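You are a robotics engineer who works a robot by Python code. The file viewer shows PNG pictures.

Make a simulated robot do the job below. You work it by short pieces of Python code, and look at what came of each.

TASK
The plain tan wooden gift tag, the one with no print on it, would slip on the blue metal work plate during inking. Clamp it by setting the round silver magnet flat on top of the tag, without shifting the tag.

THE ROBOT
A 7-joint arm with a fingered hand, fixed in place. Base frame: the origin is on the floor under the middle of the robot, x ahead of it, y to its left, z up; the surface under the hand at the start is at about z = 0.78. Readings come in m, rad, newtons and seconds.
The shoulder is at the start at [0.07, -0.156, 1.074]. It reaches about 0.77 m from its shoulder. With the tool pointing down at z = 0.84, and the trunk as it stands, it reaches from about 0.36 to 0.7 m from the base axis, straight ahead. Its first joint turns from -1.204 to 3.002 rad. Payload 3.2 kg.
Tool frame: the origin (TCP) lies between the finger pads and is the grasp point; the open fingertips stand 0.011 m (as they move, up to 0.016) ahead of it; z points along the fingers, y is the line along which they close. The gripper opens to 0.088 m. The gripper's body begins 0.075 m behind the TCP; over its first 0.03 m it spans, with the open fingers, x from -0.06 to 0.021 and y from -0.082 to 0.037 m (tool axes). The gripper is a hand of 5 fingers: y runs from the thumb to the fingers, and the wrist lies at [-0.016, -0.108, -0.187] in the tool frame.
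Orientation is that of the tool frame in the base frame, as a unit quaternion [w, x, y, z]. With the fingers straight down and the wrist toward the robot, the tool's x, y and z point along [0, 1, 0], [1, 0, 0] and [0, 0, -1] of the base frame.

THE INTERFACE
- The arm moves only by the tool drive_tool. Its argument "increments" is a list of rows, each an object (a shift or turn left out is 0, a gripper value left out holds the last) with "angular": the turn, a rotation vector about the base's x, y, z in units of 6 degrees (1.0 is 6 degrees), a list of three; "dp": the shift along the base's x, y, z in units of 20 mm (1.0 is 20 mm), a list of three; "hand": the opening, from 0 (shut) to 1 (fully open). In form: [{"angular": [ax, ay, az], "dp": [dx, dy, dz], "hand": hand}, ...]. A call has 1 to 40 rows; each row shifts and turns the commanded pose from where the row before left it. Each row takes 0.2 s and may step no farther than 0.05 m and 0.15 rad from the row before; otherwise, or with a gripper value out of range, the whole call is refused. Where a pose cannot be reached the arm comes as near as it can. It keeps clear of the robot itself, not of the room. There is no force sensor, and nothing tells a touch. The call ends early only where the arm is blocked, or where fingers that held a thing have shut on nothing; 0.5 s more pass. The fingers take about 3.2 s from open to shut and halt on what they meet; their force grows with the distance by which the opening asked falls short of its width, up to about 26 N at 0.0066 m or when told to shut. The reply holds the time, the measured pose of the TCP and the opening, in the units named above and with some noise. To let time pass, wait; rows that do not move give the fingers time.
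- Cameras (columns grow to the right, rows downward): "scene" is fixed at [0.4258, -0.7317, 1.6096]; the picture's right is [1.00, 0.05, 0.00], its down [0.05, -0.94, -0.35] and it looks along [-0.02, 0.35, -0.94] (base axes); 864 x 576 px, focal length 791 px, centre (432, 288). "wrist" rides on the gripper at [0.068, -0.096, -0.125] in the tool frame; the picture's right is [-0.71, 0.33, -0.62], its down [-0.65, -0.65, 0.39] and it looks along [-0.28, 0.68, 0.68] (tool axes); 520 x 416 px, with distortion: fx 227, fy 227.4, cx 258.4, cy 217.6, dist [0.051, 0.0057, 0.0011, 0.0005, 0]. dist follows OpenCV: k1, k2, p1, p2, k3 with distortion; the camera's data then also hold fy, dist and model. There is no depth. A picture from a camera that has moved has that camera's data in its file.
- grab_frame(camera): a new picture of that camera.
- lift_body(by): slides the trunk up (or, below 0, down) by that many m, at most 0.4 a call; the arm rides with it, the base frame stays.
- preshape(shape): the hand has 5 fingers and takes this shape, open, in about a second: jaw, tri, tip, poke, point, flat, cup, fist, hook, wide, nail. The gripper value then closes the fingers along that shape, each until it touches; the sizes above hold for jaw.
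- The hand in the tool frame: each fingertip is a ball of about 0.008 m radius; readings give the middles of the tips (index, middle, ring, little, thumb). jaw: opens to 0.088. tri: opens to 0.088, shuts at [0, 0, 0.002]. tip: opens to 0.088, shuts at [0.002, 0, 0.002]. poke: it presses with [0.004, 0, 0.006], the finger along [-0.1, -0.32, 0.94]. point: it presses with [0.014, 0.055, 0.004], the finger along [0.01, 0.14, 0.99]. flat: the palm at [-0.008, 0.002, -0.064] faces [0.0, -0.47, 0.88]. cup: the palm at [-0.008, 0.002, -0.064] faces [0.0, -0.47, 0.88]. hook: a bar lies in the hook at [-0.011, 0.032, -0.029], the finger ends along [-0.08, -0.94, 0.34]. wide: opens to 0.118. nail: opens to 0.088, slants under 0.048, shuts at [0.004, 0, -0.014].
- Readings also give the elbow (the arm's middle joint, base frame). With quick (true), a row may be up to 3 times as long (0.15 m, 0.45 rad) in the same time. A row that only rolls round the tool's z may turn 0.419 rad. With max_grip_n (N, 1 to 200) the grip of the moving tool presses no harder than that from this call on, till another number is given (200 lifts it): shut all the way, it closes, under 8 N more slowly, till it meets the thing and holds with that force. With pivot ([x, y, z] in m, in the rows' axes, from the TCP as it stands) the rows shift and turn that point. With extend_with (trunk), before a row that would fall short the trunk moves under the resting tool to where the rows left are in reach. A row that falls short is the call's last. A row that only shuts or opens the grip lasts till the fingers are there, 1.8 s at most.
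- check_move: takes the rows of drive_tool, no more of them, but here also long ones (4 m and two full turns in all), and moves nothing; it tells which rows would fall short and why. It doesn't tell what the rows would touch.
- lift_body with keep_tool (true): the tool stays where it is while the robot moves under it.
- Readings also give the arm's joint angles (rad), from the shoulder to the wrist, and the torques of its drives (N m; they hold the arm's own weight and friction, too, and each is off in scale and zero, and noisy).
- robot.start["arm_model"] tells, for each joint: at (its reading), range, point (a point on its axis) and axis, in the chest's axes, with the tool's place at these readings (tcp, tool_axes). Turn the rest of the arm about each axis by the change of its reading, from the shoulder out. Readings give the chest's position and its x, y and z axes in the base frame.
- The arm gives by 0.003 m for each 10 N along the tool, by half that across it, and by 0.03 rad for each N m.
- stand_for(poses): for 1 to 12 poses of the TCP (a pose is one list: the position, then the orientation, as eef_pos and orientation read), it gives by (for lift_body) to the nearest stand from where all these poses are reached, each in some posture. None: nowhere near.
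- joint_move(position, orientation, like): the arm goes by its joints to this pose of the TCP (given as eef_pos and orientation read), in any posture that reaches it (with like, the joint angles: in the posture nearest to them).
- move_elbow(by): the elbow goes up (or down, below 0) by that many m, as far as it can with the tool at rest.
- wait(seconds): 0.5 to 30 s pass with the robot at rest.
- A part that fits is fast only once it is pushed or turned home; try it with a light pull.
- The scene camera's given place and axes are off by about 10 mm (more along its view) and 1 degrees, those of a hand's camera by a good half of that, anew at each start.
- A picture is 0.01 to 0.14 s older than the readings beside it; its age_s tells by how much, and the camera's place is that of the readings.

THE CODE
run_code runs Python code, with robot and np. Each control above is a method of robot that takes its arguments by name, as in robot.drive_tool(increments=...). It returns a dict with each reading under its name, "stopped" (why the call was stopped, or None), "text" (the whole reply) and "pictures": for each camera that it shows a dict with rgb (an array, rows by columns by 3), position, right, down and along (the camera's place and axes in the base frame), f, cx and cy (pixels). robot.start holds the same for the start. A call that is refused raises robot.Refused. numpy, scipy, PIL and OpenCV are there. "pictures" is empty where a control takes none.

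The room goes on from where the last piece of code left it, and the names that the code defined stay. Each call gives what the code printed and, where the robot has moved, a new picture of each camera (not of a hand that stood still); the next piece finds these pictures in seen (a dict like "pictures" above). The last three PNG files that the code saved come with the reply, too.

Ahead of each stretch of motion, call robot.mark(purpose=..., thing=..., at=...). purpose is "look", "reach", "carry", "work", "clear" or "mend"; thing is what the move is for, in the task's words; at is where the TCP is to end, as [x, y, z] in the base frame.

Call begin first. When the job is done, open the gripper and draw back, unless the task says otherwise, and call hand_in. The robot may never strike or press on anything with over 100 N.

Request:
begin()

```text
The code runs in /workdir/runs/start0.
clock: 0.0
eef_pos: [0.4683, -0.2797, 0.9937]
orientation: [0.0, 0.708, 0.707, 0.001]
opening: 0.0878
shape: jaw
fingertips: [[0.0099, 0.05, 0.0001], [-0.0095, 0.052, 0.0029], [-0.0284, 0.0508, -0.0011], [-0.0454, 0.0471, -0.0194], [-0.0002, -0.053, 0.0017]]
joint angles: [2.824, -0.34, -0.679, 2.044, -1.92, 0.784, 1.85]
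joint torques: [8.35, -1.39, -2.99, -5.75, 0.63, -0.24, 0.01]
elbow: [0.1685, -0.0898, 1.2948]
trunk travel left (down, up): [-0.699, 0.141]
chest position: [-0.0002, -0.001, 1.0736]
chest axes: [[1.0, 0.0, -0.0004], [0.0, 1.0, 0.0011], [0.0004, -0.0011, 1.0]]
at 0 s; pictures: scene, wrist
```

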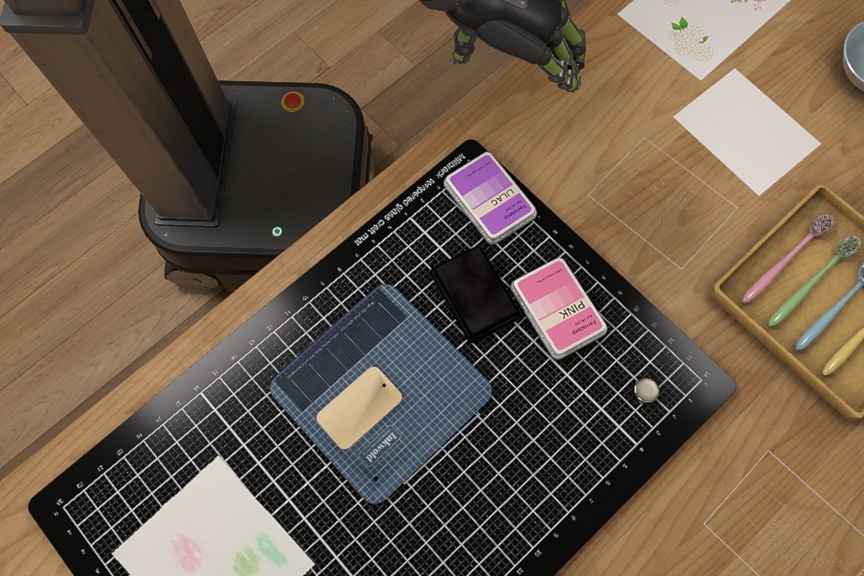

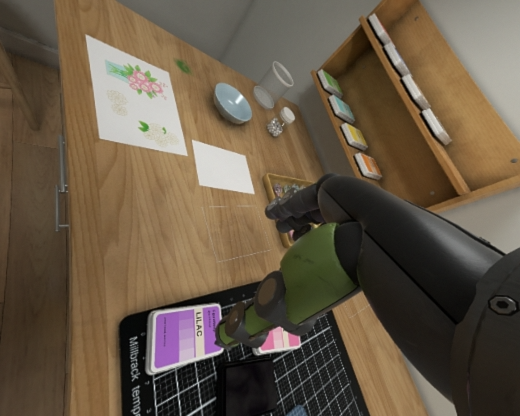

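```python
from PIL import Image
import cv2
S=robot.start
print({k:v for k,v in S.items() if k not in('pictures','text')})
for c,p in S['pictures'].items():
    print(c,{k:v for k,v in p.items() if k!='rgb'})
sc=S['pictures']['scene']
def crop(p,box,k,name):
    im=Image.fromarray(np.asarray(p['rgb']).astype(np.uint8)).crop(box)
    im=im.resize((im.width*k,im.height*k),Image.BICUBIC); im.save(name)
crop(sc,(617,360,677,420),14,'mag.png')
crop(sc,(300,350,420,470),8,'tag.png')
def ray(p,u,v):
    if 'dist' in p and p['dist'] is not None:
        K=np.array([[p['f'],0,p['cx']],[0,p.get('fy',p['f']),p['cy']],[0,0,1]])
        x,y=cv2.undistortPoints(np.array([[[u,v]]],float),K,np.array(p['dist']))[0,0]
    else:
        x=(u-p['cx'])/p['f'];y=(v-p['cy'])/p['f']
    d=np.array(p['along'])+x*np.array(p['right'])+y*np.array(p['down'])
    return np.array(p['position']),d/np.linalg.norm(d)
def hit(p,u,v,z):
    o,d=ray(p,u,v); return o+d*(z-o[2])/d[2]
print(hit(sc,647,390,.79),hit(sc,359,408,.79))
```

```text
{'stopped': None, 'clock': 0.0, 'eef_pos': [0.4683, -0.2797, 0.9937], 'orientation': [0.0, 0.708, 0.707, 0.001], 'opening': 0.0878, 'shape': 'jaw', 'fingertips': [[0.0099, 0.05, 0.0001], [-0.0095, 0.052, 0.0029], [-0.0284, 0.0508, -0.0011], [-0.0454, 0.0471, -0.0194], [-0.0002, -0.053, 0.0017]], 'joint angles': [2.824, -0.34, -0.679, 2.044, -1.92, 0.784, 1.85], 'joint torques': [8.35, -1.39, -2.99, -5.75, 0.63, -0.24, 0.01], 'elbow': [0.1685, -0.0898, 1.2948], 'trunk travel left (down, up)': [-0.699, 0.141], 'chest position': [-0.0002, -0.001, 1.0736], 'chest axes': [[1.0, 0.0, -0.0004], [0.0, 1.0, 0.0011], [0.0004, -0.0011, 1.0]], 'arm_model': {'at': [2.82447, -0.33947, -0.67928, 2.04465, -1.92073, 0.78453, 1.85005], 'range': [[-1.15192, 2.96706], [-0.40143, 2.56563], [-2.56563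, 2.56563], [0.03491, 2.51327], [-2.86234, 2.86234], [-2.00713, 2.00713], [-3.00197, 3.00197]], 'point': [[0.0695, -0.089, 0.0004], [0.0695, -0.1546, 0.0004], [0.0914, -0.1297, 0.0672], [0.1651, -0.0882, 0.2218], [0.2391, -0.1533, 0.2004], [0.3588, -0.2931, 0.1085], [0.3919, -0.2931, 0.0646]], 'axis': [[0.0, -1.0, 0.0011], [0.9503, -0.0003, -0.3114], [0.2936, 0.3339, 0.8957], [0.5164, 0.7331, -0.4426], [0.5819, -0.6796, -0.4468], [0.7673, 0.2765, 0.5786], [0.6023, -0.0009, -0.7982]], 'slides': [False, False, False, False, False, False, False], 'tcp': [0.4667, -0.2771, -0.0782], 'tool_axes': [[-0.0001, 1.0, -0.0012], [1.0, 0.0001, 0.0007], [0.0007, -0.0012, -1.0]]}}
scene {'position': array([ 0.4258, -0.7317,  1.6096]), 'right': array([0.9986, 0.0523, 0.    ]), 'down': array([ 0.049 , -0.9365, -0.3472]), 'along': array([-0.0182,  0.3467, -0.9378]), 'f': 791.3, 'cx': 432.0, 'cy': 288.0, 'age_s': 0.096}
wrist {'position': array([ 0.3725, -0.2107,  1.1186]), 'right': array([ 0.3304, -0.7086,  0.6234]), 'down': array([-0.6538, -0.6483, -0.3903]), 'along': array([ 0.6808, -0.2786, -0.6775]), 'f': 227.0, 'cx': 258.4, 'cy': 217.6, 'fy': 227.4, 'dist': array([0.051 , 0.0057, 0.0011, 0.0005, 0.    ]), 'model': 'radial', 'age_s': 0.04}
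[ 0.6422129  -0.53134201  0.79      ] [ 0.34065575 -0.56631932  0.79      ]
at 0 s; pictures: mag.png, tag.png
```

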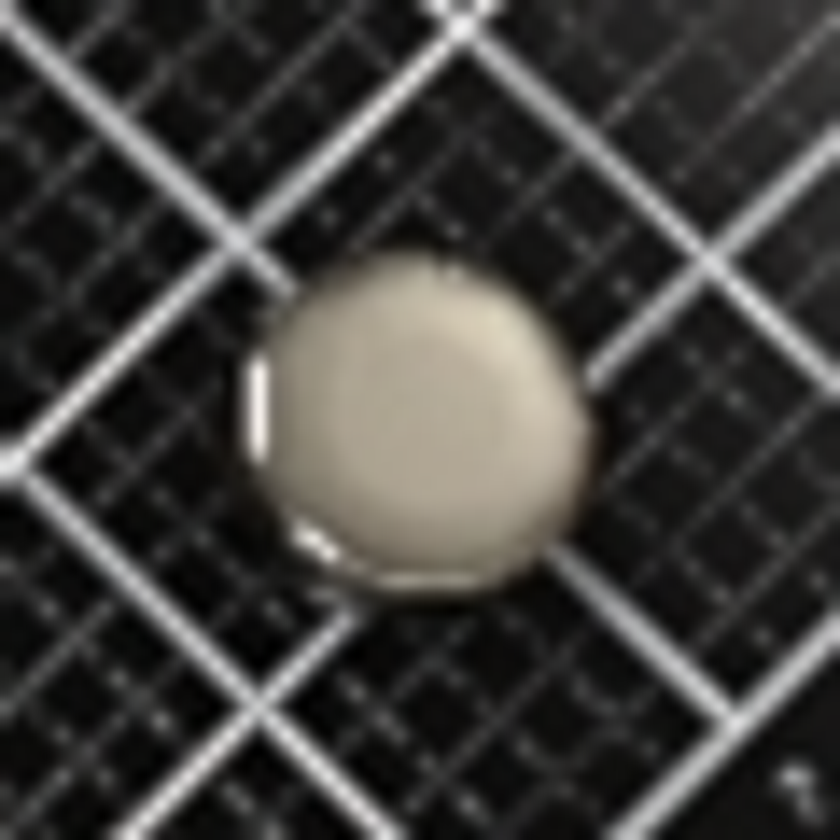

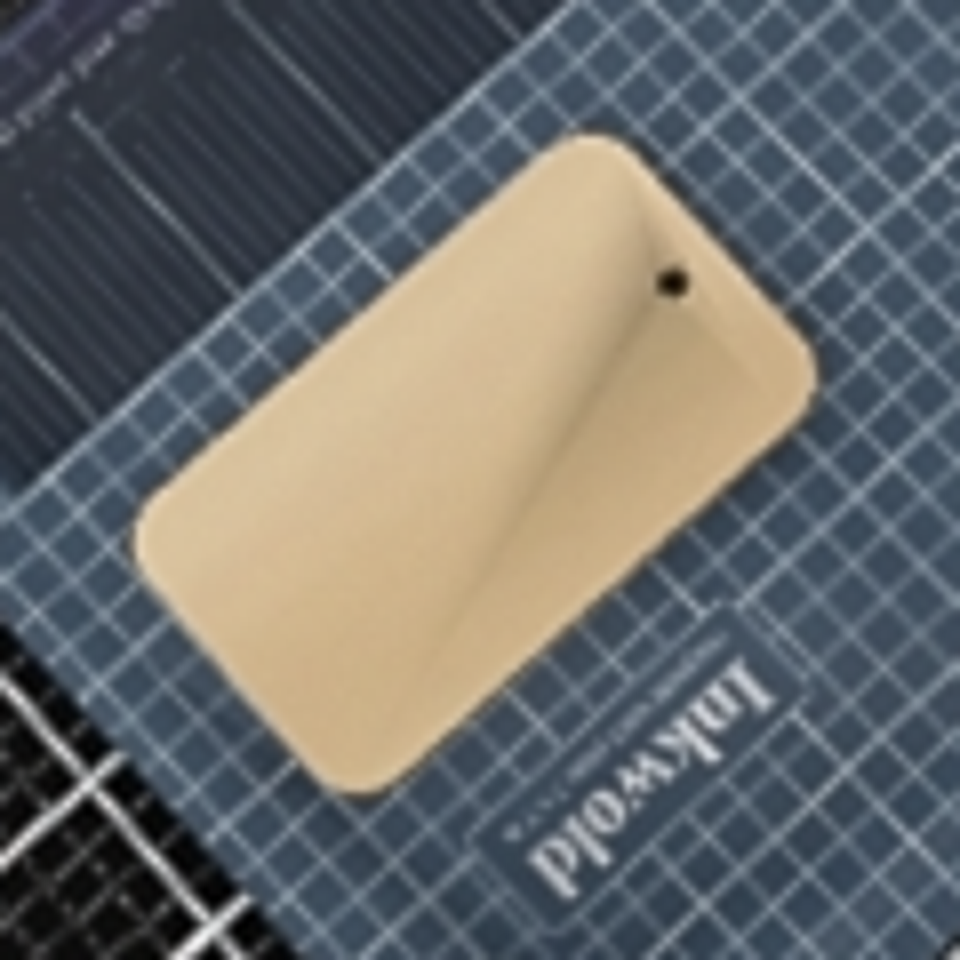

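```python
def avg(cam,n=8):
    fs=[robot.grab_frame(camera=cam)['pictures'][cam] for _ in range(n)]
    p=dict(fs[-1]); p['rgb']=np.mean([f['rgb'].astype(float) for f in fs],0)
    for k in('position','right','down','along'): p[k]=np.mean([f[k] for f in fs],0)
    return p
sc0=avg('scene'); w0=avg('wrist')
crop(w0,(100,270,380,416),5,'w0a.png')
crop(sc0,(420,120,680,380),4,'s0a.png')
crop(w0,(60,20,340,280),4,'w0b.png')
```

```text
at 0 s; pictures: w0a.png, s0a.png, w0b.png
```

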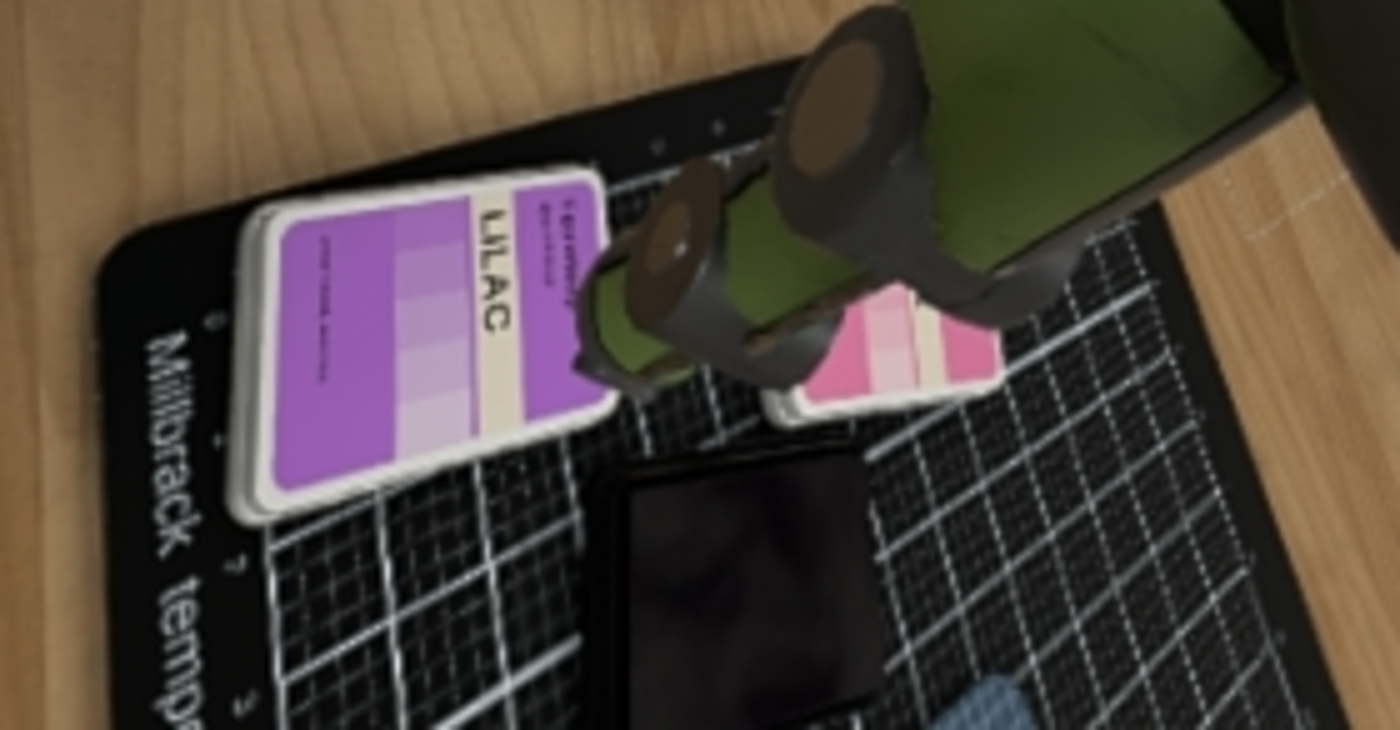

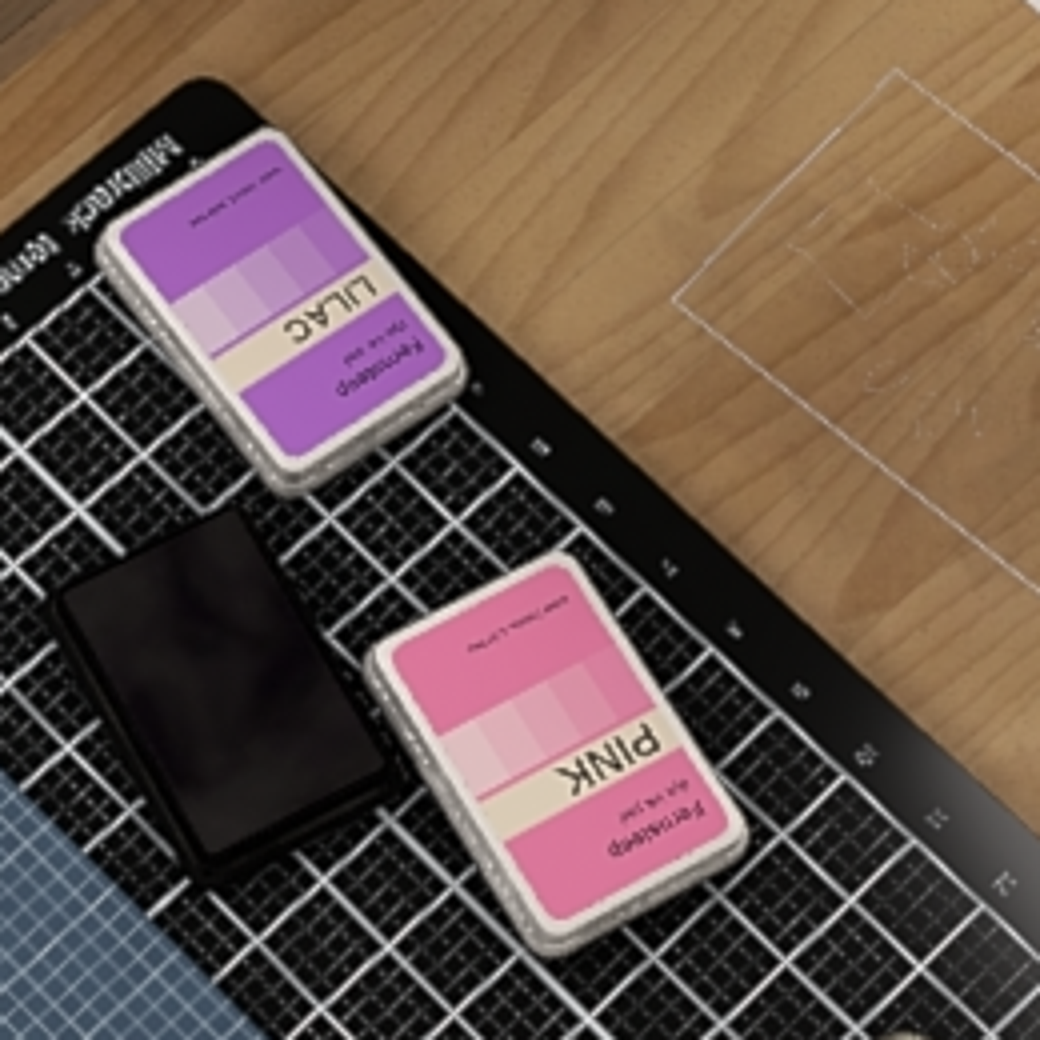

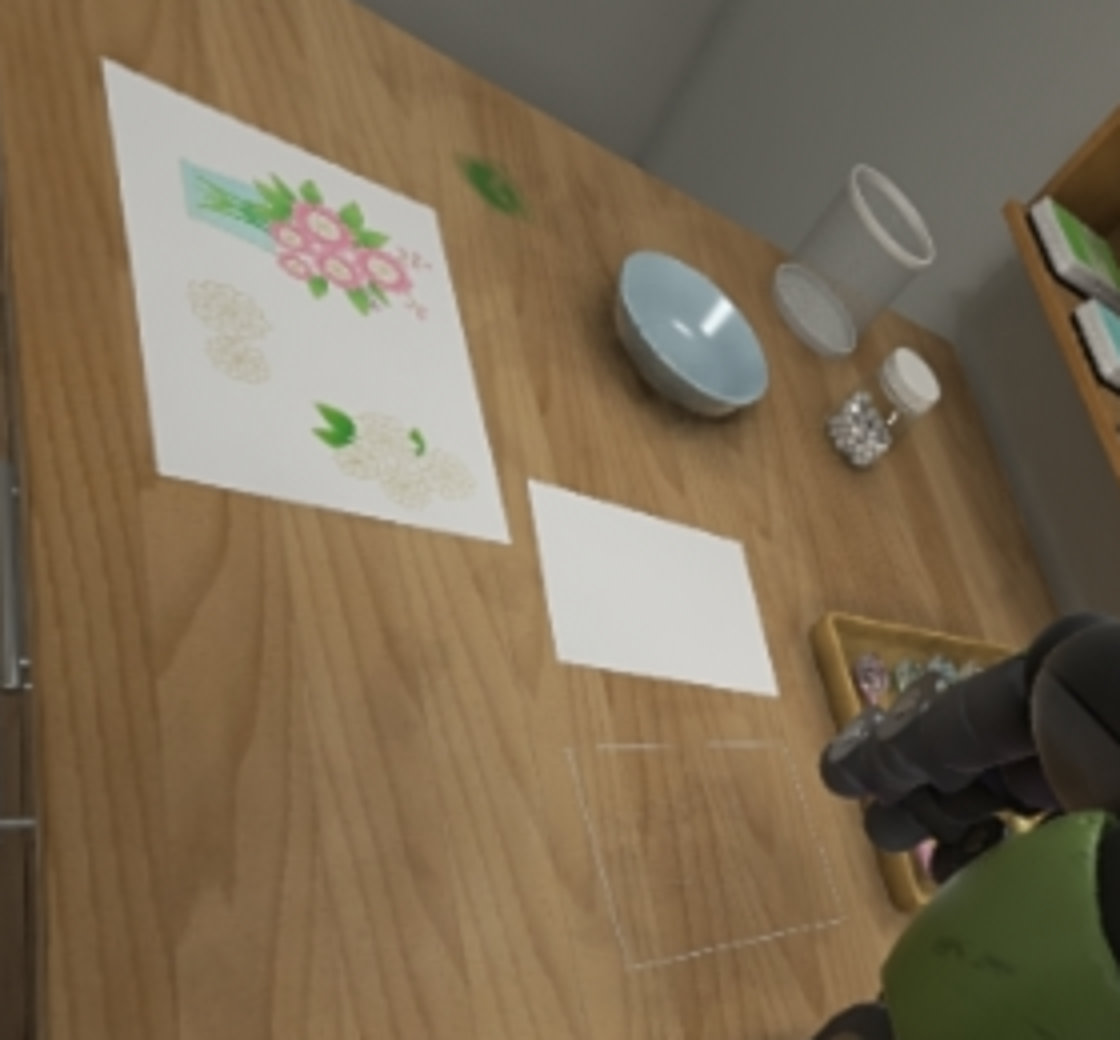

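```python
from scipy.spatial.transform import Rotation as Rot
def tri(obs):
    A=np.zeros((3,3));b=np.zeros(3);rs=[]
    for p,u,v in obs:
        o,d=ray(p,u,v);M=np.eye(3)-np.outer(d,d);A+=M;b+=M@o;rs.append((o,M))
    X=np.linalg.solve(A,b)
    return X,[float(np.linalg.norm(M@(X-o))) for o,M in rs]
def W(x,y): return (60+x/4-.5,20+y/4-.5)
pairs=[((674,117),W(558,659)),((735,68),W(528,479)),((820,145),W(741,543)),((759,196),W(778,695)),((702,79),W(511,543)),((617,14),W(159,472)),((588,194.5),W(633,968)),((643.5,137),W(568,748)),((682,268),W(845,918))]
for a,b in pairs:
    X,e=tri([(sc0,*a),(w0,*b)]);print(X.round(4),np.round(e,4))
def proj(p,X):
    X=np.asarray(X,float);D=X-p['position']
    z=D@p['along'];x=D@p['right']/z;y=D@p['down']/z
    if p.get('dist') is not None:
        k1,k2,p1,p2,k3=p['dist'];r2=x*x+y*y;g=1+k1*r2+k2*r2**2+k3*r2**3
        x,y=x*g+2*p1*x*y+p2*(r2+2*x*x),y*g+p1*(r2+2*y*y)+2*p2*x*y
    return np.stack([p['cx']+p['f']*x,p['cy']+p.get('fy',p['f'])*y],-1)
def ortho(p,x0,x1,y0,y1,z,res=0.0005):
    xs=np.arange(x0,x1,res);ys=np.arange(y1,y0,-res)
    X,Y=np.meshgrid(xs,ys);uv=proj(p,np.stack([X,Y,np.full_like(X,z)],-1)).astype(np.float32)
    return cv2.remap(np.asarray(p['rgb']).astype(np.float32),uv[...,0],uv[...,1],cv2.INTER_CUBIC).clip(0,255).astype(np.uint8)
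Image.fromarray(ortho(sc0,.1,.8,-.75,-.2,.783)).save('o_s.png')
Image.fromarray(ortho(w0,.1,.8,-.75,-.2,.783)).save('o_w.png')
R0=np.array([[0,1,0],[1,0,0],[0,0,-1.]]).T
def quat(R):
    q=Rot.from_matrix(R).as_quat();return [q[3],q[0],q[1],q[2]]
def Rq(q): return Rot.from_quat([q[1],q[2],q[3],q[0]]).as_matrix()
def Ry(deg): return Rot.from_euler('z',deg,degrees=True).as_matrix()@R0
for yaw in (0,-15,-30,-45,-60,-75):
    r=robot.stand_for(poses=[[.642,-.531,.787]+quat(Ry(yaw)),[.642,-.531,.86]+quat(Ry(yaw)),[.341,-.566,.79]+quat(Ry(yaw))])
    print(yaw,r['text'])
```

```text
[ 0.6798 -0.2036  0.786 ] [0.0125 0.0125]
[ 0.7593 -0.132   0.7853] [0.0136 0.0136]
[ 0.8496 -0.2356  0.7865] [0.0136 0.0136]
[ 0.7703 -0.3057  0.7873] [0.0134 0.0134]
[ 0.7169 -0.15    0.7858] [0.0137 0.0137]
[ 0.6189 -0.0532  0.7828] [0.0112 0.0112]
[ 0.5725 -0.3122  0.7921] [0.0118 0.0118]
[ 0.641  -0.2335  0.7887] [0.0121 0.0121]
[ 0.6742 -0.3991  0.791 ] [0.0135 0.0135]
0 by: None
-15 by: None
-30 by: None
-45 by: None
-60 by: None
-75 by: None
at 0 s; pictures: scene, wrist, o_s.png, o_w.png
```

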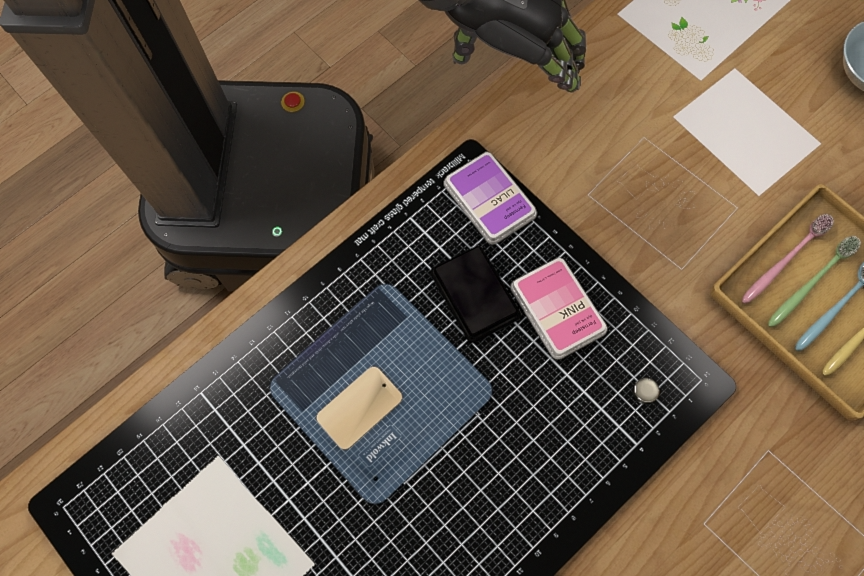

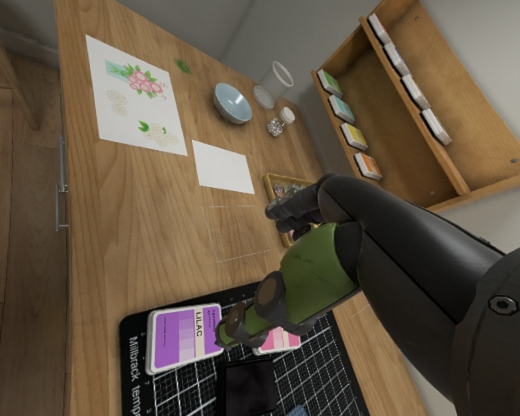

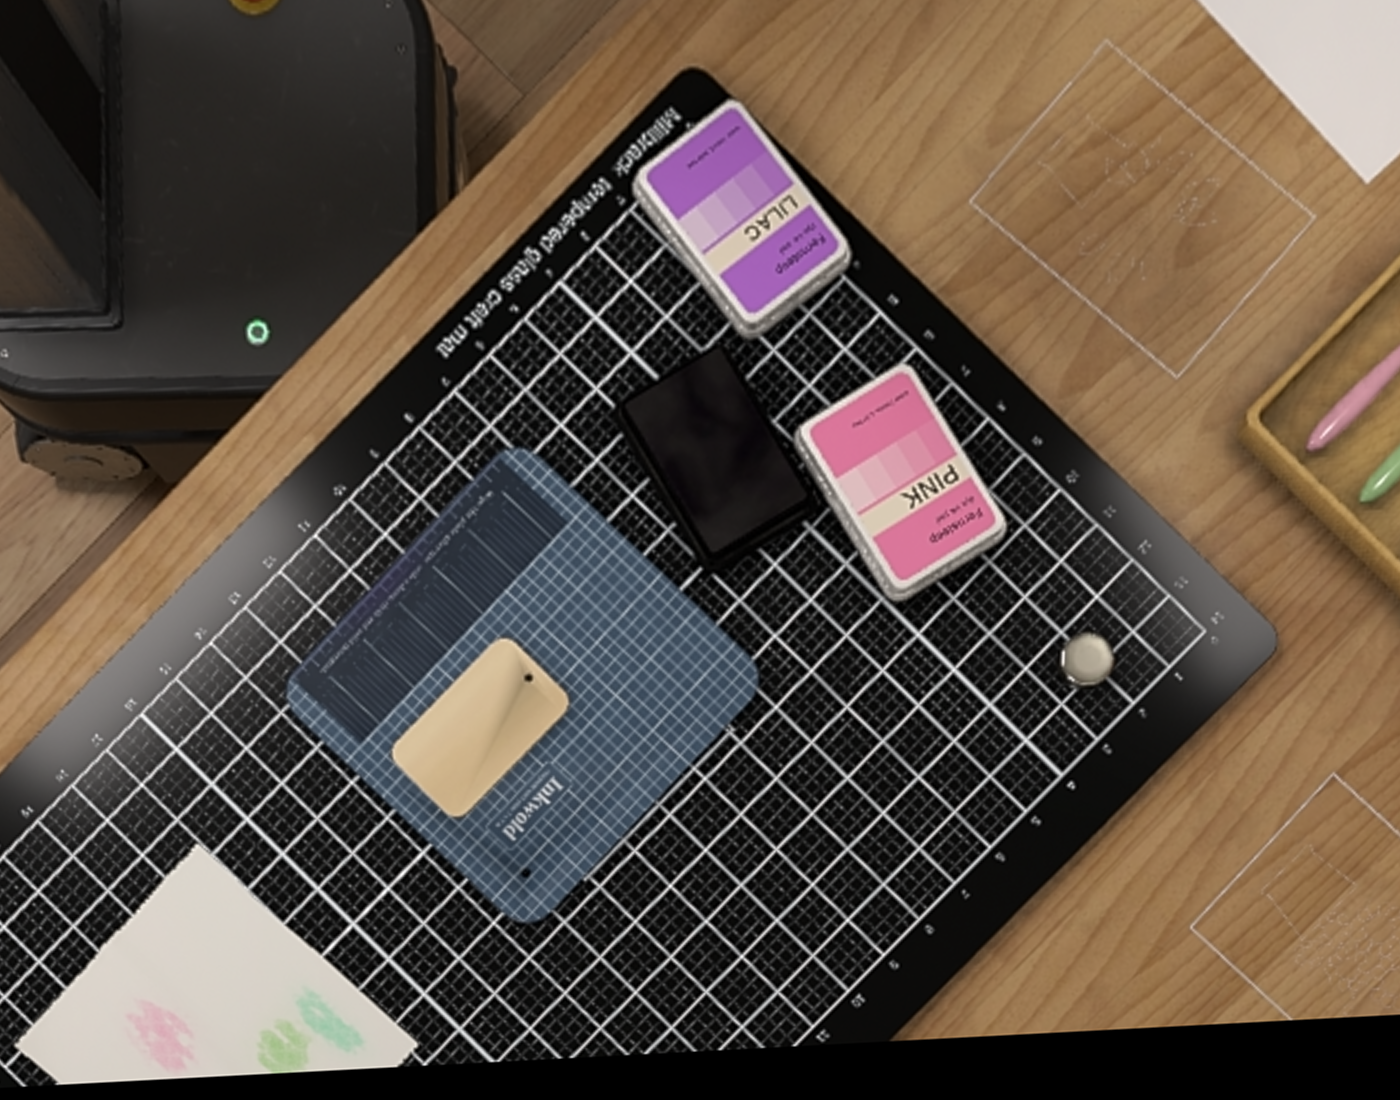

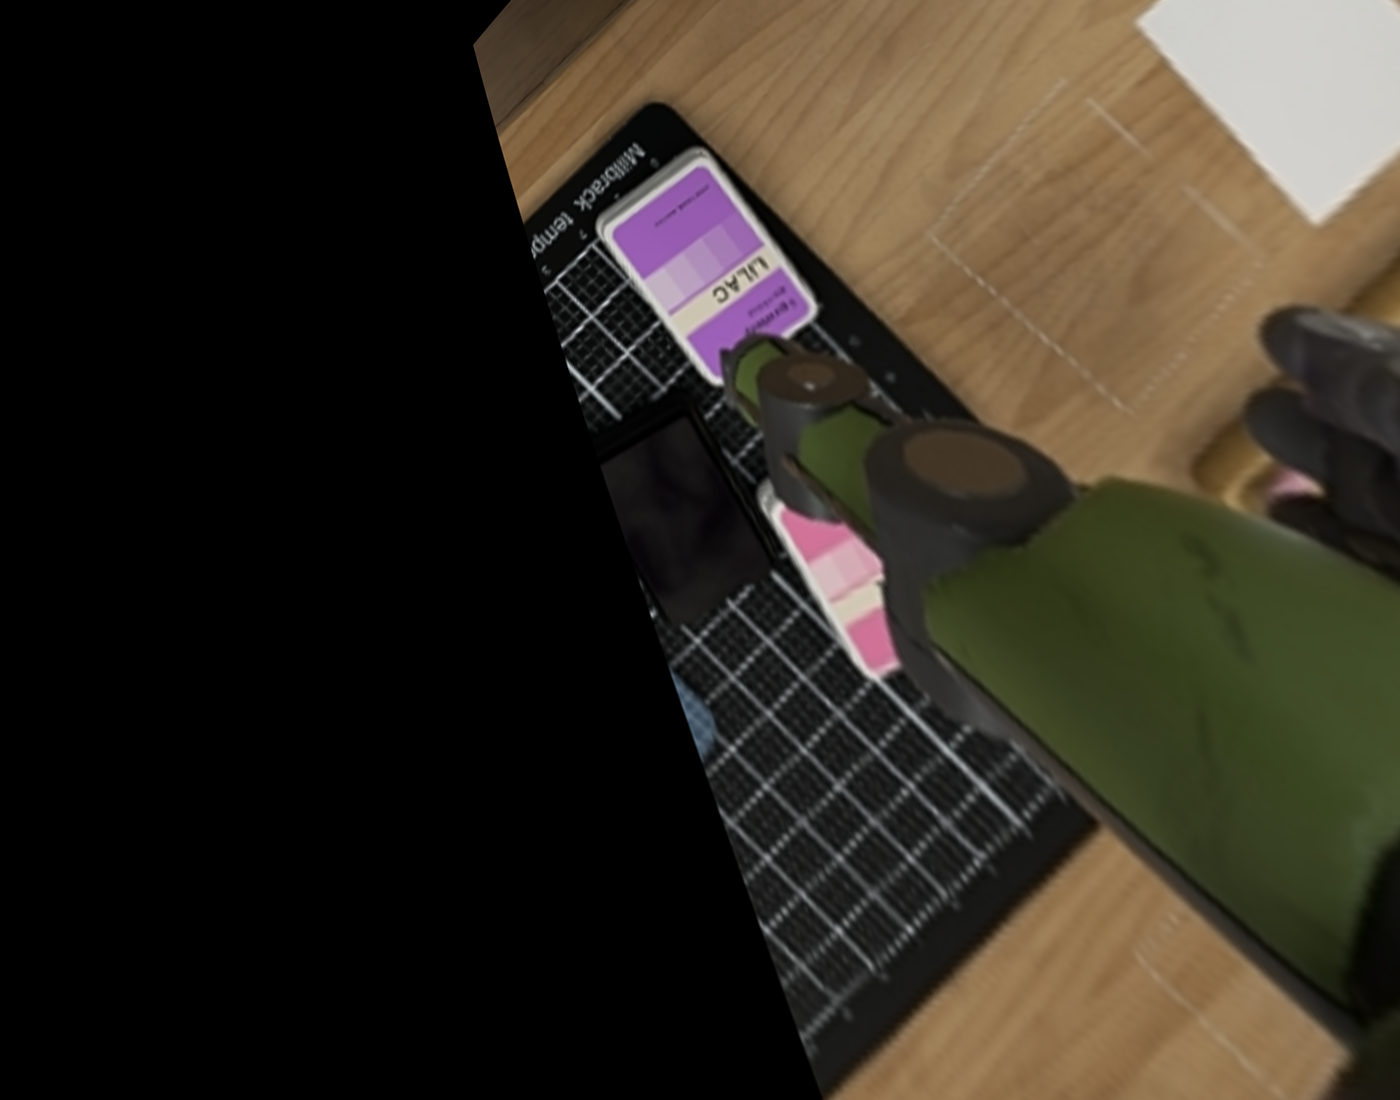

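```python
cur_p=np.array(S['eef_pos']);cur_R=Rq(S['orientation'])
def longrow(p0,R0_,p1,R1):
    return {'dp':((np.array(p1)-p0)/.02).tolist(),'angular':(Rot.from_matrix(R1@R0_.T).as_rotvec()/np.radians(6)).tolist()}
for P in ([.63,-.54,.787],[.33,-.575,.79]):
  for yaw in (0,-20,-40,-60):
    r=robot.check_move(increments=[longrow(cur_p,cur_R,P,Ry(yaw))])
    print(P,yaw,r['text'],robot.stand_for(poses=[P+quat(Ry(yaw))])['text'])
```

```text
[0.63, -0.54, 0.787] 0 would fall short: row 1 (row 1: the arm is stretched; short by 0.066 m and 0.0 rad; no clear posture reaches the last pose from here; with extend_with the robot looks for a place from which the rows are in reach)
fingertips at the last pose, as now bent (base frame): [[0.679, -0.529, 0.789], [0.681, -0.548, 0.785], [0.68, -0.566, 0.789], [0.676, -0.584, 0.808], [0.576, -0.539, 0.786]] by: None
[0.63, -0.54, 0.787] -20 would fall short: row 1 (row 1: the arm is stretched; short by 0.041 m and 0.035 rad; no clear posture reaches the last pose from here; with extend_with the robot looks for a place from which the rows are in reach)
fingertips at the last pose, as now bent (base frame): [[0.679, -0.547, 0.789], [0.674, -0.566, 0.785], [0.667, -0.582, 0.789], [0.657, -0.598, 0.808], [0.579, -0.52, 0.786]] by: None
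[0.63, -0.54, 0.787] -40 would fall short: row 1 (row 1: joint 7 at its end (1 is at the shoulder); short by 0.03 m and 0.052 rad; no clear posture reaches the last pose from here; with extend_with the robot looks for a place from which the rows are in reach)
fingertips at the last pose, as now bent (base frame): [[0.673, -0.564, 0.789], [0.662, -0.579, 0.785], [0.65, -0.593, 0.789], [0.635, -0.604, 0.808], [0.588, -0.504, 0.786]] by: None
[0.63, -0.54, 0.787] -60 would fall short: row 1 (row 1: joint 7 at its end (1 is at the shoulder); short by 0.072 m and 0.192 rad; no clear posture reaches the last pose from here; with extend_with the robot looks for a place from which the rows are in reach)
fingertips at the last pose, as now bent (base frame): [[0.662, -0.577, 0.789], [0.646, -0.588, 0.785], [0.63, -0.597, 0.789], [0.613, -0.602, 0.808], [0.602, -0.493, 0.786]] by: None
[0.33, -0.575, 0.79] 0 every row is in reach
fingertips at the last pose, as now bent (base frame): [[0.379, -0.564, 0.792], [0.381, -0.583, 0.788], [0.38, -0.601, 0.792], [0.376, -0.619, 0.811], [0.276, -0.574, 0.789]] by: -0.1
[0.33, -0.575, 0.79] -20 every row is in reach
fingertips at the last pose, as now bent (base frame): [[0.379, -0.582, 0.792], [0.374, -0.601, 0.788], [0.367, -0.617, 0.792], [0.357, -0.633, 0.811], [0.279, -0.555, 0.789]] by: 0.0
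[0.33, -0.575, 0.79] -40 every row is in reach
fingertips at the last pose, as now bent (base frame): [[0.373, -0.599, 0.792], [0.362, -0.614, 0.788], [0.35, -0.628, 0.792], [0.335, -0.639, 0.811], [0.288, -0.539, 0.789]] by: 0.0
[0.33, -0.575, 0.79] -60 every row is in reach
fingertips at the last pose, as now bent (base frame): [[0.362, -0.612, 0.792], [0.346, -0.623, 0.788], [0.33, -0.632, 0.792], [0.313, -0.637, 0.811], [0.302, -0.528, 0.789]] by: 0.0
at 0 s; pictures: scene, wrist
```

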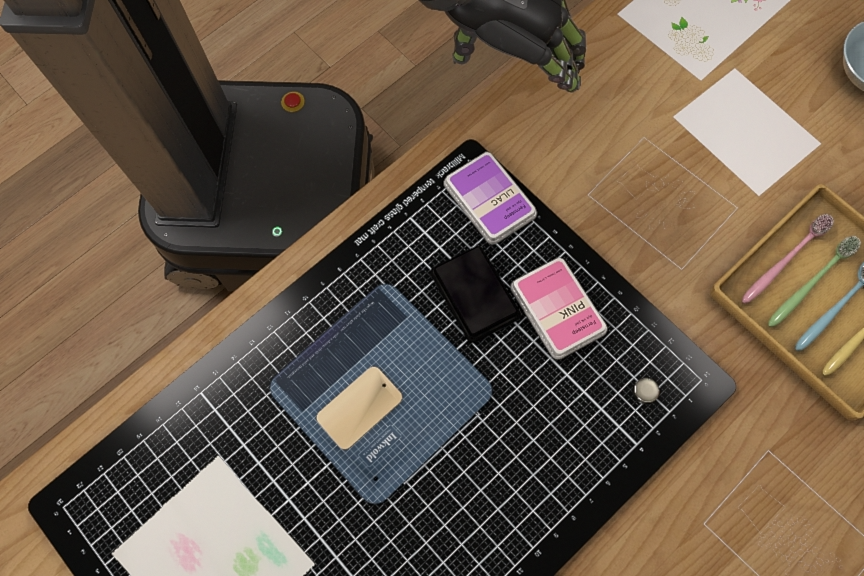

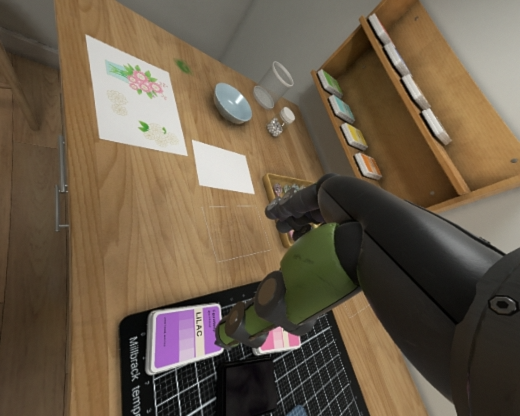

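```python
from scipy.optimize import least_squares
from scipy.ndimage import gaussian_filter, gaussian_filter1d
G=0.0254
def matpt(m,i,j,g=None):
    g=g or G
    x,y,z,a=m[:4]
    u=np.array([np.cos(a),np.sin(a),0]);v=np.array([np.sin(a),-np.cos(a),0])
    i=np.asarray(i,float)[...,None];j=np.asarray(j,float)[...,None]
    return np.array([x,y,z])+g*(i*u+j*v)
def detect(p,m,search=0.2,thr=0.6,half=0.42):
    gray=np.asarray(p['rgb']).astype(np.float32).mean(2);H,Wd=gray.shape
    st=0.02;n=int(round(half/st));ns=int(round(search/st))
    t=np.arange(-n,n+1)*st;T=np.maximum(np.exp(-t[:,None]**2/(2*.04**2)),np.exp(-t[None]**2/(2*.04**2))).astype(np.float32)
    s=np.arange(-n-ns,n+ns+1)*st;I,J=np.meshgrid(s,s);out=[]
    for i in range(1,23):
        for j in range(1,14):
            X=matpt(m,i+I,j+J)
            D=X-p['position']
            if ((D@p['along'])/np.linalg.norm(D,axis=-1)).min()<.45: continue
            uv=proj(p,X).astype(np.float32)
            if uv.min()<0 or uv[...,0].max()>Wd-1 or uv[...,1].max()>H-1: continue
            P=cv2.remap(gray,uv[...,0],uv[...,1],cv2.INTER_CUBIC)
            if np.median(P)>75: continue
            C=cv2.matchTemplate(P,T,cv2.TM_CCOEFF_NORMED);b,a=np.unravel_index(C.argmax(),C.shape)
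            if C.max()<thr or a in(0,2*ns) or b in(0,2*ns): continue
            da=.5*(C[b,a-1]-C[b,a+1])/(C[b,a-1]-2*C[b,a]+C[b,a+1]);db=.5*(C[b-1,a]-C[b+1,a])/(C[b-1,a]-2*C[b,a]+C[b+1,a])
            q=proj(p,matpt(m,i+(a+da-ns)*st,j+(b+db-ns)*st))
            out.append((i,j,q[0],q[1],C.max()))
    return np.array(out)
def corr(p,d):
    # d: 3 shift + 3 rot in the camera's own axes
    A=np.array([p['right'],p['down'],p['along']]).T
    U,_,Vt=np.linalg.svd(A);A=U@Vt
    B=A@Rot.from_rotvec(d[3:]).as_matrix();q=dict(p)
    q['position']=p['position']+A@d[:3];q['right'],q['down'],q['along']=B.T
    return q
def fit1(p,m,det):
    f=lambda d:(proj(corr(p,d),matpt(m,det[:,0],det[:,1]))-det[:,2:4]).ravel()
    r=least_squares(f,np.zeros(6),loss='soft_l1',f_scale=.3,x_scale=.01);return r.x,np.sqrt(np.mean(r.fun**2))
ms=np.array([.7025,-.516,.783,np.radians(224.5)])
d=np.zeros(6)
for it in range(3):
    ds=detect(corr(sc0,d),ms,.3 if it==0 else .12,.7);d,e=fit1(sc0,ms,ds);print(len(ds),d.round(4),e)
d_s=d
mw=ms+np.array([-.022,-.018,0,0]);d=np.zeros(6)
for it in range(3):
    dw=detect(corr(w0,d),mw,.3 if it==0 else .14,.6);d,e=fit1(w0,mw,dw);print(len(dw),d.round(4),e)
d_w=d
print(corr(sc0,d_s)['position'],corr(w0,d_w)['position'])
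def show(p,pts,name,k=2):
    im=cv2.resize(np.asarray(p['rgb']).astype(np.uint8),None,fx=k,fy=k,interpolation=cv2.INTER_CUBIC)
    for r in pts:
        c=(int((r[2]+.5)*k),int((r[3]+.5)*k));cv2.circle(im,c,3,(255,0,0),1);cv2.putText(im,'%d,%d'%(r[0],r[1]),c,0,.33,(255,255,0))
    Image.fromarray(im).save(name)
show(sc0,ds,'a.png');show(w0,dw,'b.png',3)
```

```text
87 [-0.004   0.006  -0.0057  0.0128  0.0051  0.0135] 1.8003986404753243
95 [ 0.0149 -0.0139 -0.008  -0.0094 -0.0161  0.0221] 0.05167252653991671
117 [ 0.0153 -0.0142 -0.008  -0.0097 -0.0166  0.0222] 0.047819981280659216
25 [-0.0058 -0.0008 -0.0023  0.005   0.0038  0.0014] 0.10329210202633339
26 [-0.0058 -0.0006 -0.0023  0.0053  0.0039  0.0013] 0.10212971257073071
26 [-0.0058 -0.0006 -0.0023  0.0053  0.0039  0.0013] 0.10223395767038085
[ 0.44052279 -0.72043028  1.62205019] [ 0.36942551 -0.20553624  1.11676374]
at 0 s; pictures: a.png, b.png
```

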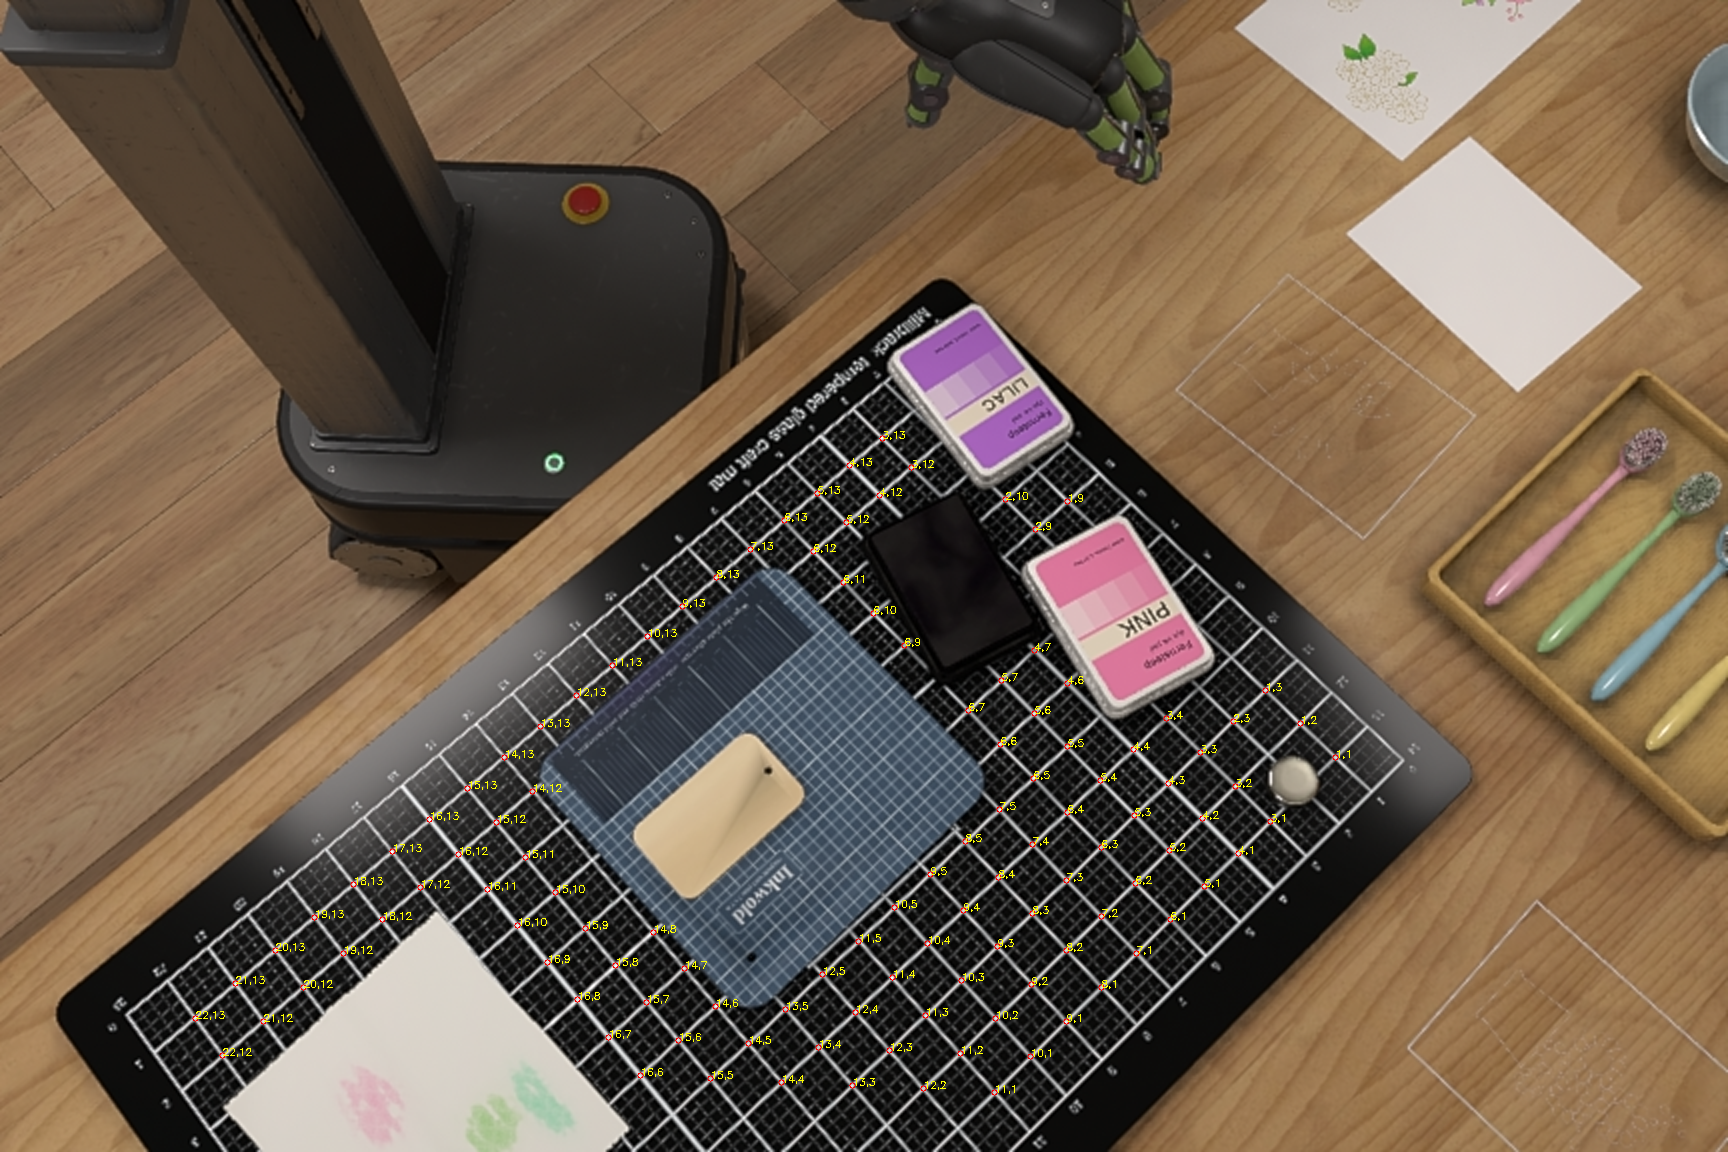

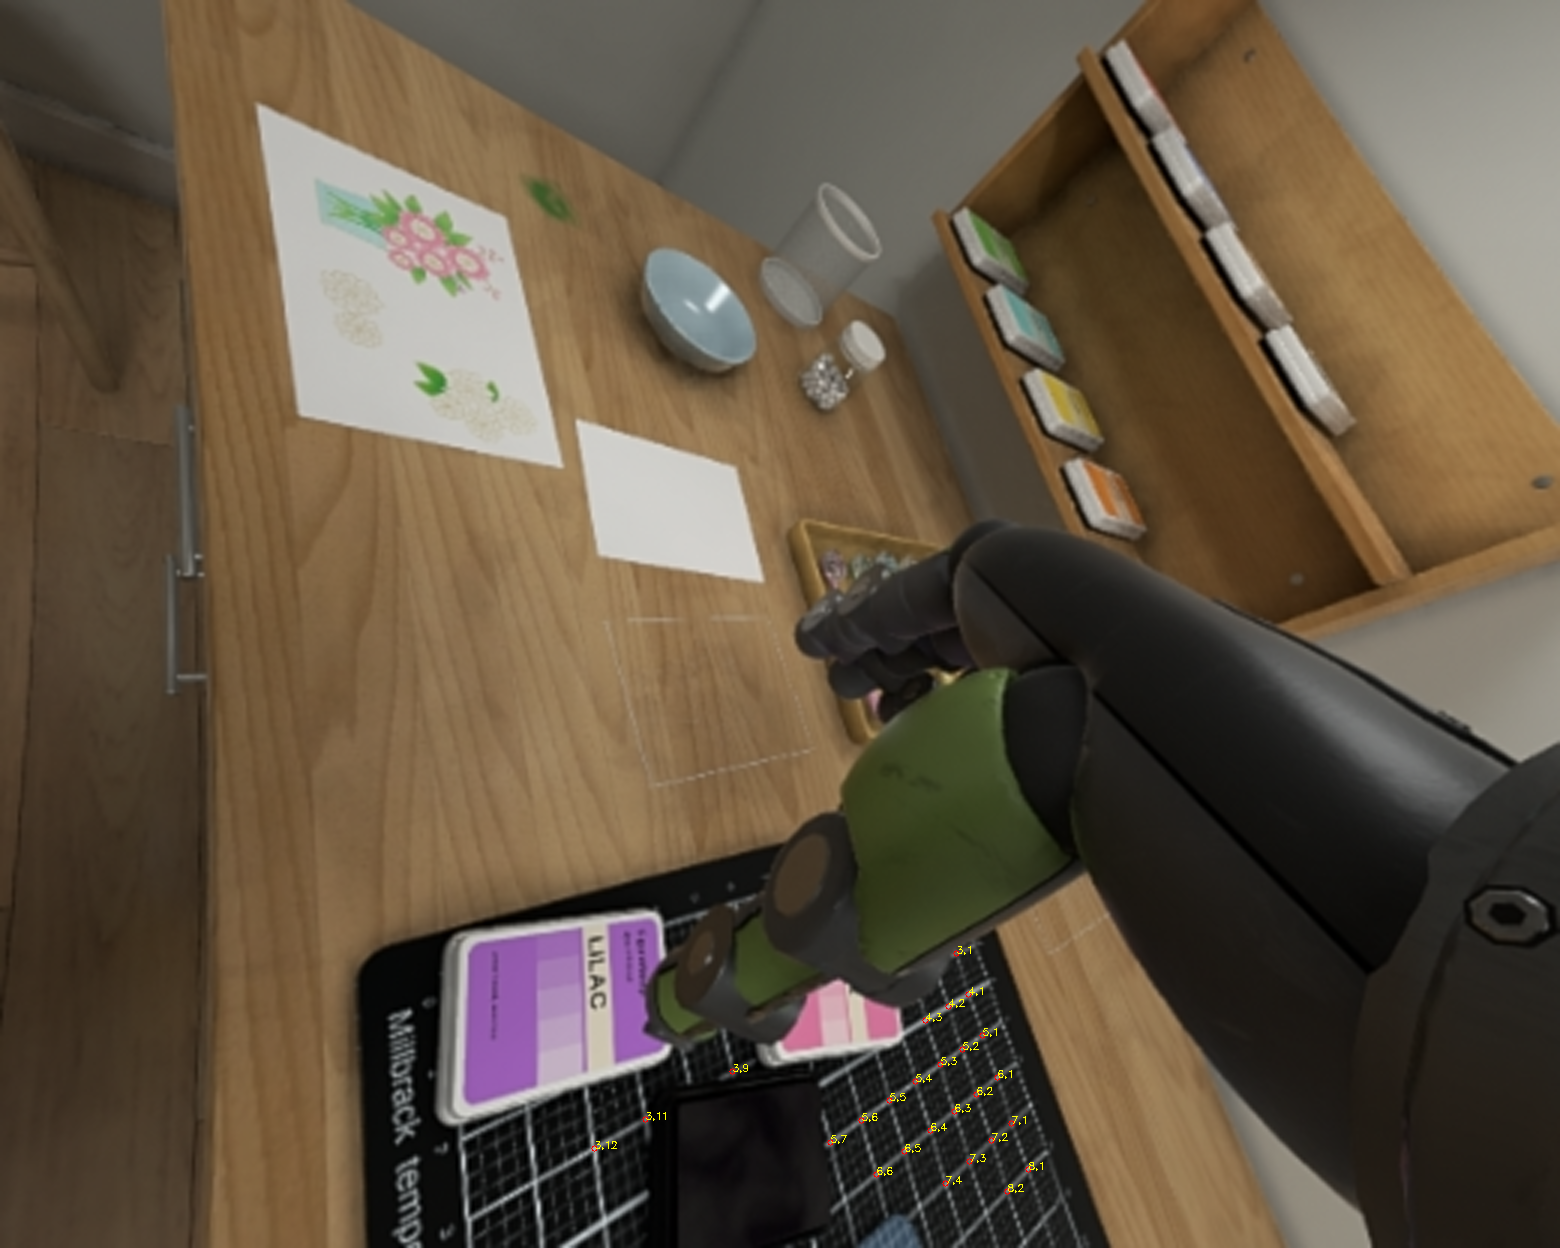

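```python
views=[(w0,dw)]
def joint(views,extra=None,x0=None):
    nv=len(views)
    def f(x):
        m=x[:4];a=x[4:10];b=x[10:16]
        r=[((proj(corr(sc0,a),matpt(m,ds[:,0],ds[:,1]))-ds[:,2:4])/.15).ravel(),a/np.array([.007,.007,.012,.012,.012,.012]),b/np.array([.004,.004,.006,.007,.007,.007])]
        for k,(p,dd) in enumerate(views):
            e=x[16+6*k:22+6*k]
            r.append(((proj(corr(p,b+e),matpt(m,dd[:,0],dd[:,1]))-dd[:,2:4])/.25).ravel());r.append(e/np.array([.0004]*3+[.0015]*3))
        if extra: r.append(extra(x))
        return np.concatenate(r)
    x=np.r_[mw,np.zeros(12+6*nv)]
    if x0 is not None: x[:16]=x0[:16]
    r=least_squares(f,x,x_scale=.01,loss='soft_l1',f_scale=3)
    sd=np.sqrt(np.diag(np.linalg.inv(r.jac.T@r.jac)))
    print('mat',r.x[:4].round(4),sd[:4].round(4),'\nscene',r.x[4:10].round(4),'\nwrist',r.x[10:16].round(4),sd[10:16].round(4),'cost',r.cost)
    return r.x
X=joint(views);M=X[:4];scC=corr(sc0,X[4:10]);wC=corr(w0,X[10:16])
for a,b in pairs:
    Y,e=tri([(scC,*a),(wC,*b)]);print(Y.round(4),np.round(e,4))
print('mag',hit(scC,646.6,389.8,M[2]+.005),'tag',hit(scC,359,407.5,M[2]+.005))
def overlay(p,r,box,k,name,more=()):
    im=np.array(Image.fromarray(np.asarray(p['rgb']).astype(np.uint8)).crop(box).resize(((box[2]-box[0])*k,(box[3]-box[1])*k),Image.BICUBIC))
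    im=(255*(im/255.)**.6).astype(np.uint8)
    R=Rq(r['orientation'])
    for t in r['fingertips']:
        P=np.array(r['eef_pos'])+R@t;d=P-p['position'];d/=np.linalg.norm(d);e1=np.cross(d,[0.3,0.5,1]);e1/=np.linalg.norm(e1);e2=np.cross(d,e1)
        th=np.linspace(0,2*np.pi,40)[:,None];uv=proj(p,P+.008*(np.cos(th)*e1+np.sin(th)*e2))
        cv2.polylines(im,[((uv+.5-box[:2])*k).astype(np.int32)],True,(255,0,0),1)
    for c in more:
        cv2.polylines(im,[((proj(p,c)+.5-box[:2])*k).astype(np.int32)],True,(0,255,255),1)
    Image.fromarray(im).save(name)
overlay(scC,S,(430,0,600,110),7,'a.png');overlay(wC,S,(190,170,350,370),5,'b.png')
```

```text
mat [ 0.6855 -0.536   0.7832  3.9224] [0.0042 0.0042 0.0048 0.0061] 
scene [-0.002   0.0048 -0.0153 -0.0097 -0.018   0.0183] 
wrist [-0.0018 -0.0013  0.001   0.0068  0.0015 -0.0016] [0.0038 0.0036 0.0049 0.0046 0.0038 0.0048] cost 20.237843371109257
[ 0.6788 -0.2068  0.775 ] [0.0004 0.0004]
[ 0.7581 -0.1353  0.7758] [0.001 0.001]
[ 0.851  -0.2402  0.7749] [0.0004 0.0004]
[ 0.7716 -0.3109  0.7748] [0. 0.]
[ 0.7156 -0.1531  0.776 ] [0.0015 0.0015]
[ 0.6148 -0.0569  0.7769] [0.0004 0.0004]
[ 0.571  -0.3167  0.7785] [0.0001 0.0001]
[ 0.64   -0.2368  0.7769] [0.0002 0.0002]
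[ 0.6747 -0.4061  0.7775] [0.0006 0.0006]
mag [ 0.6256796  -0.55052892  0.78821431] tag [ 0.32052001 -0.58072113  0.78821431]
at 0 s; pictures: a.png, b.png
```

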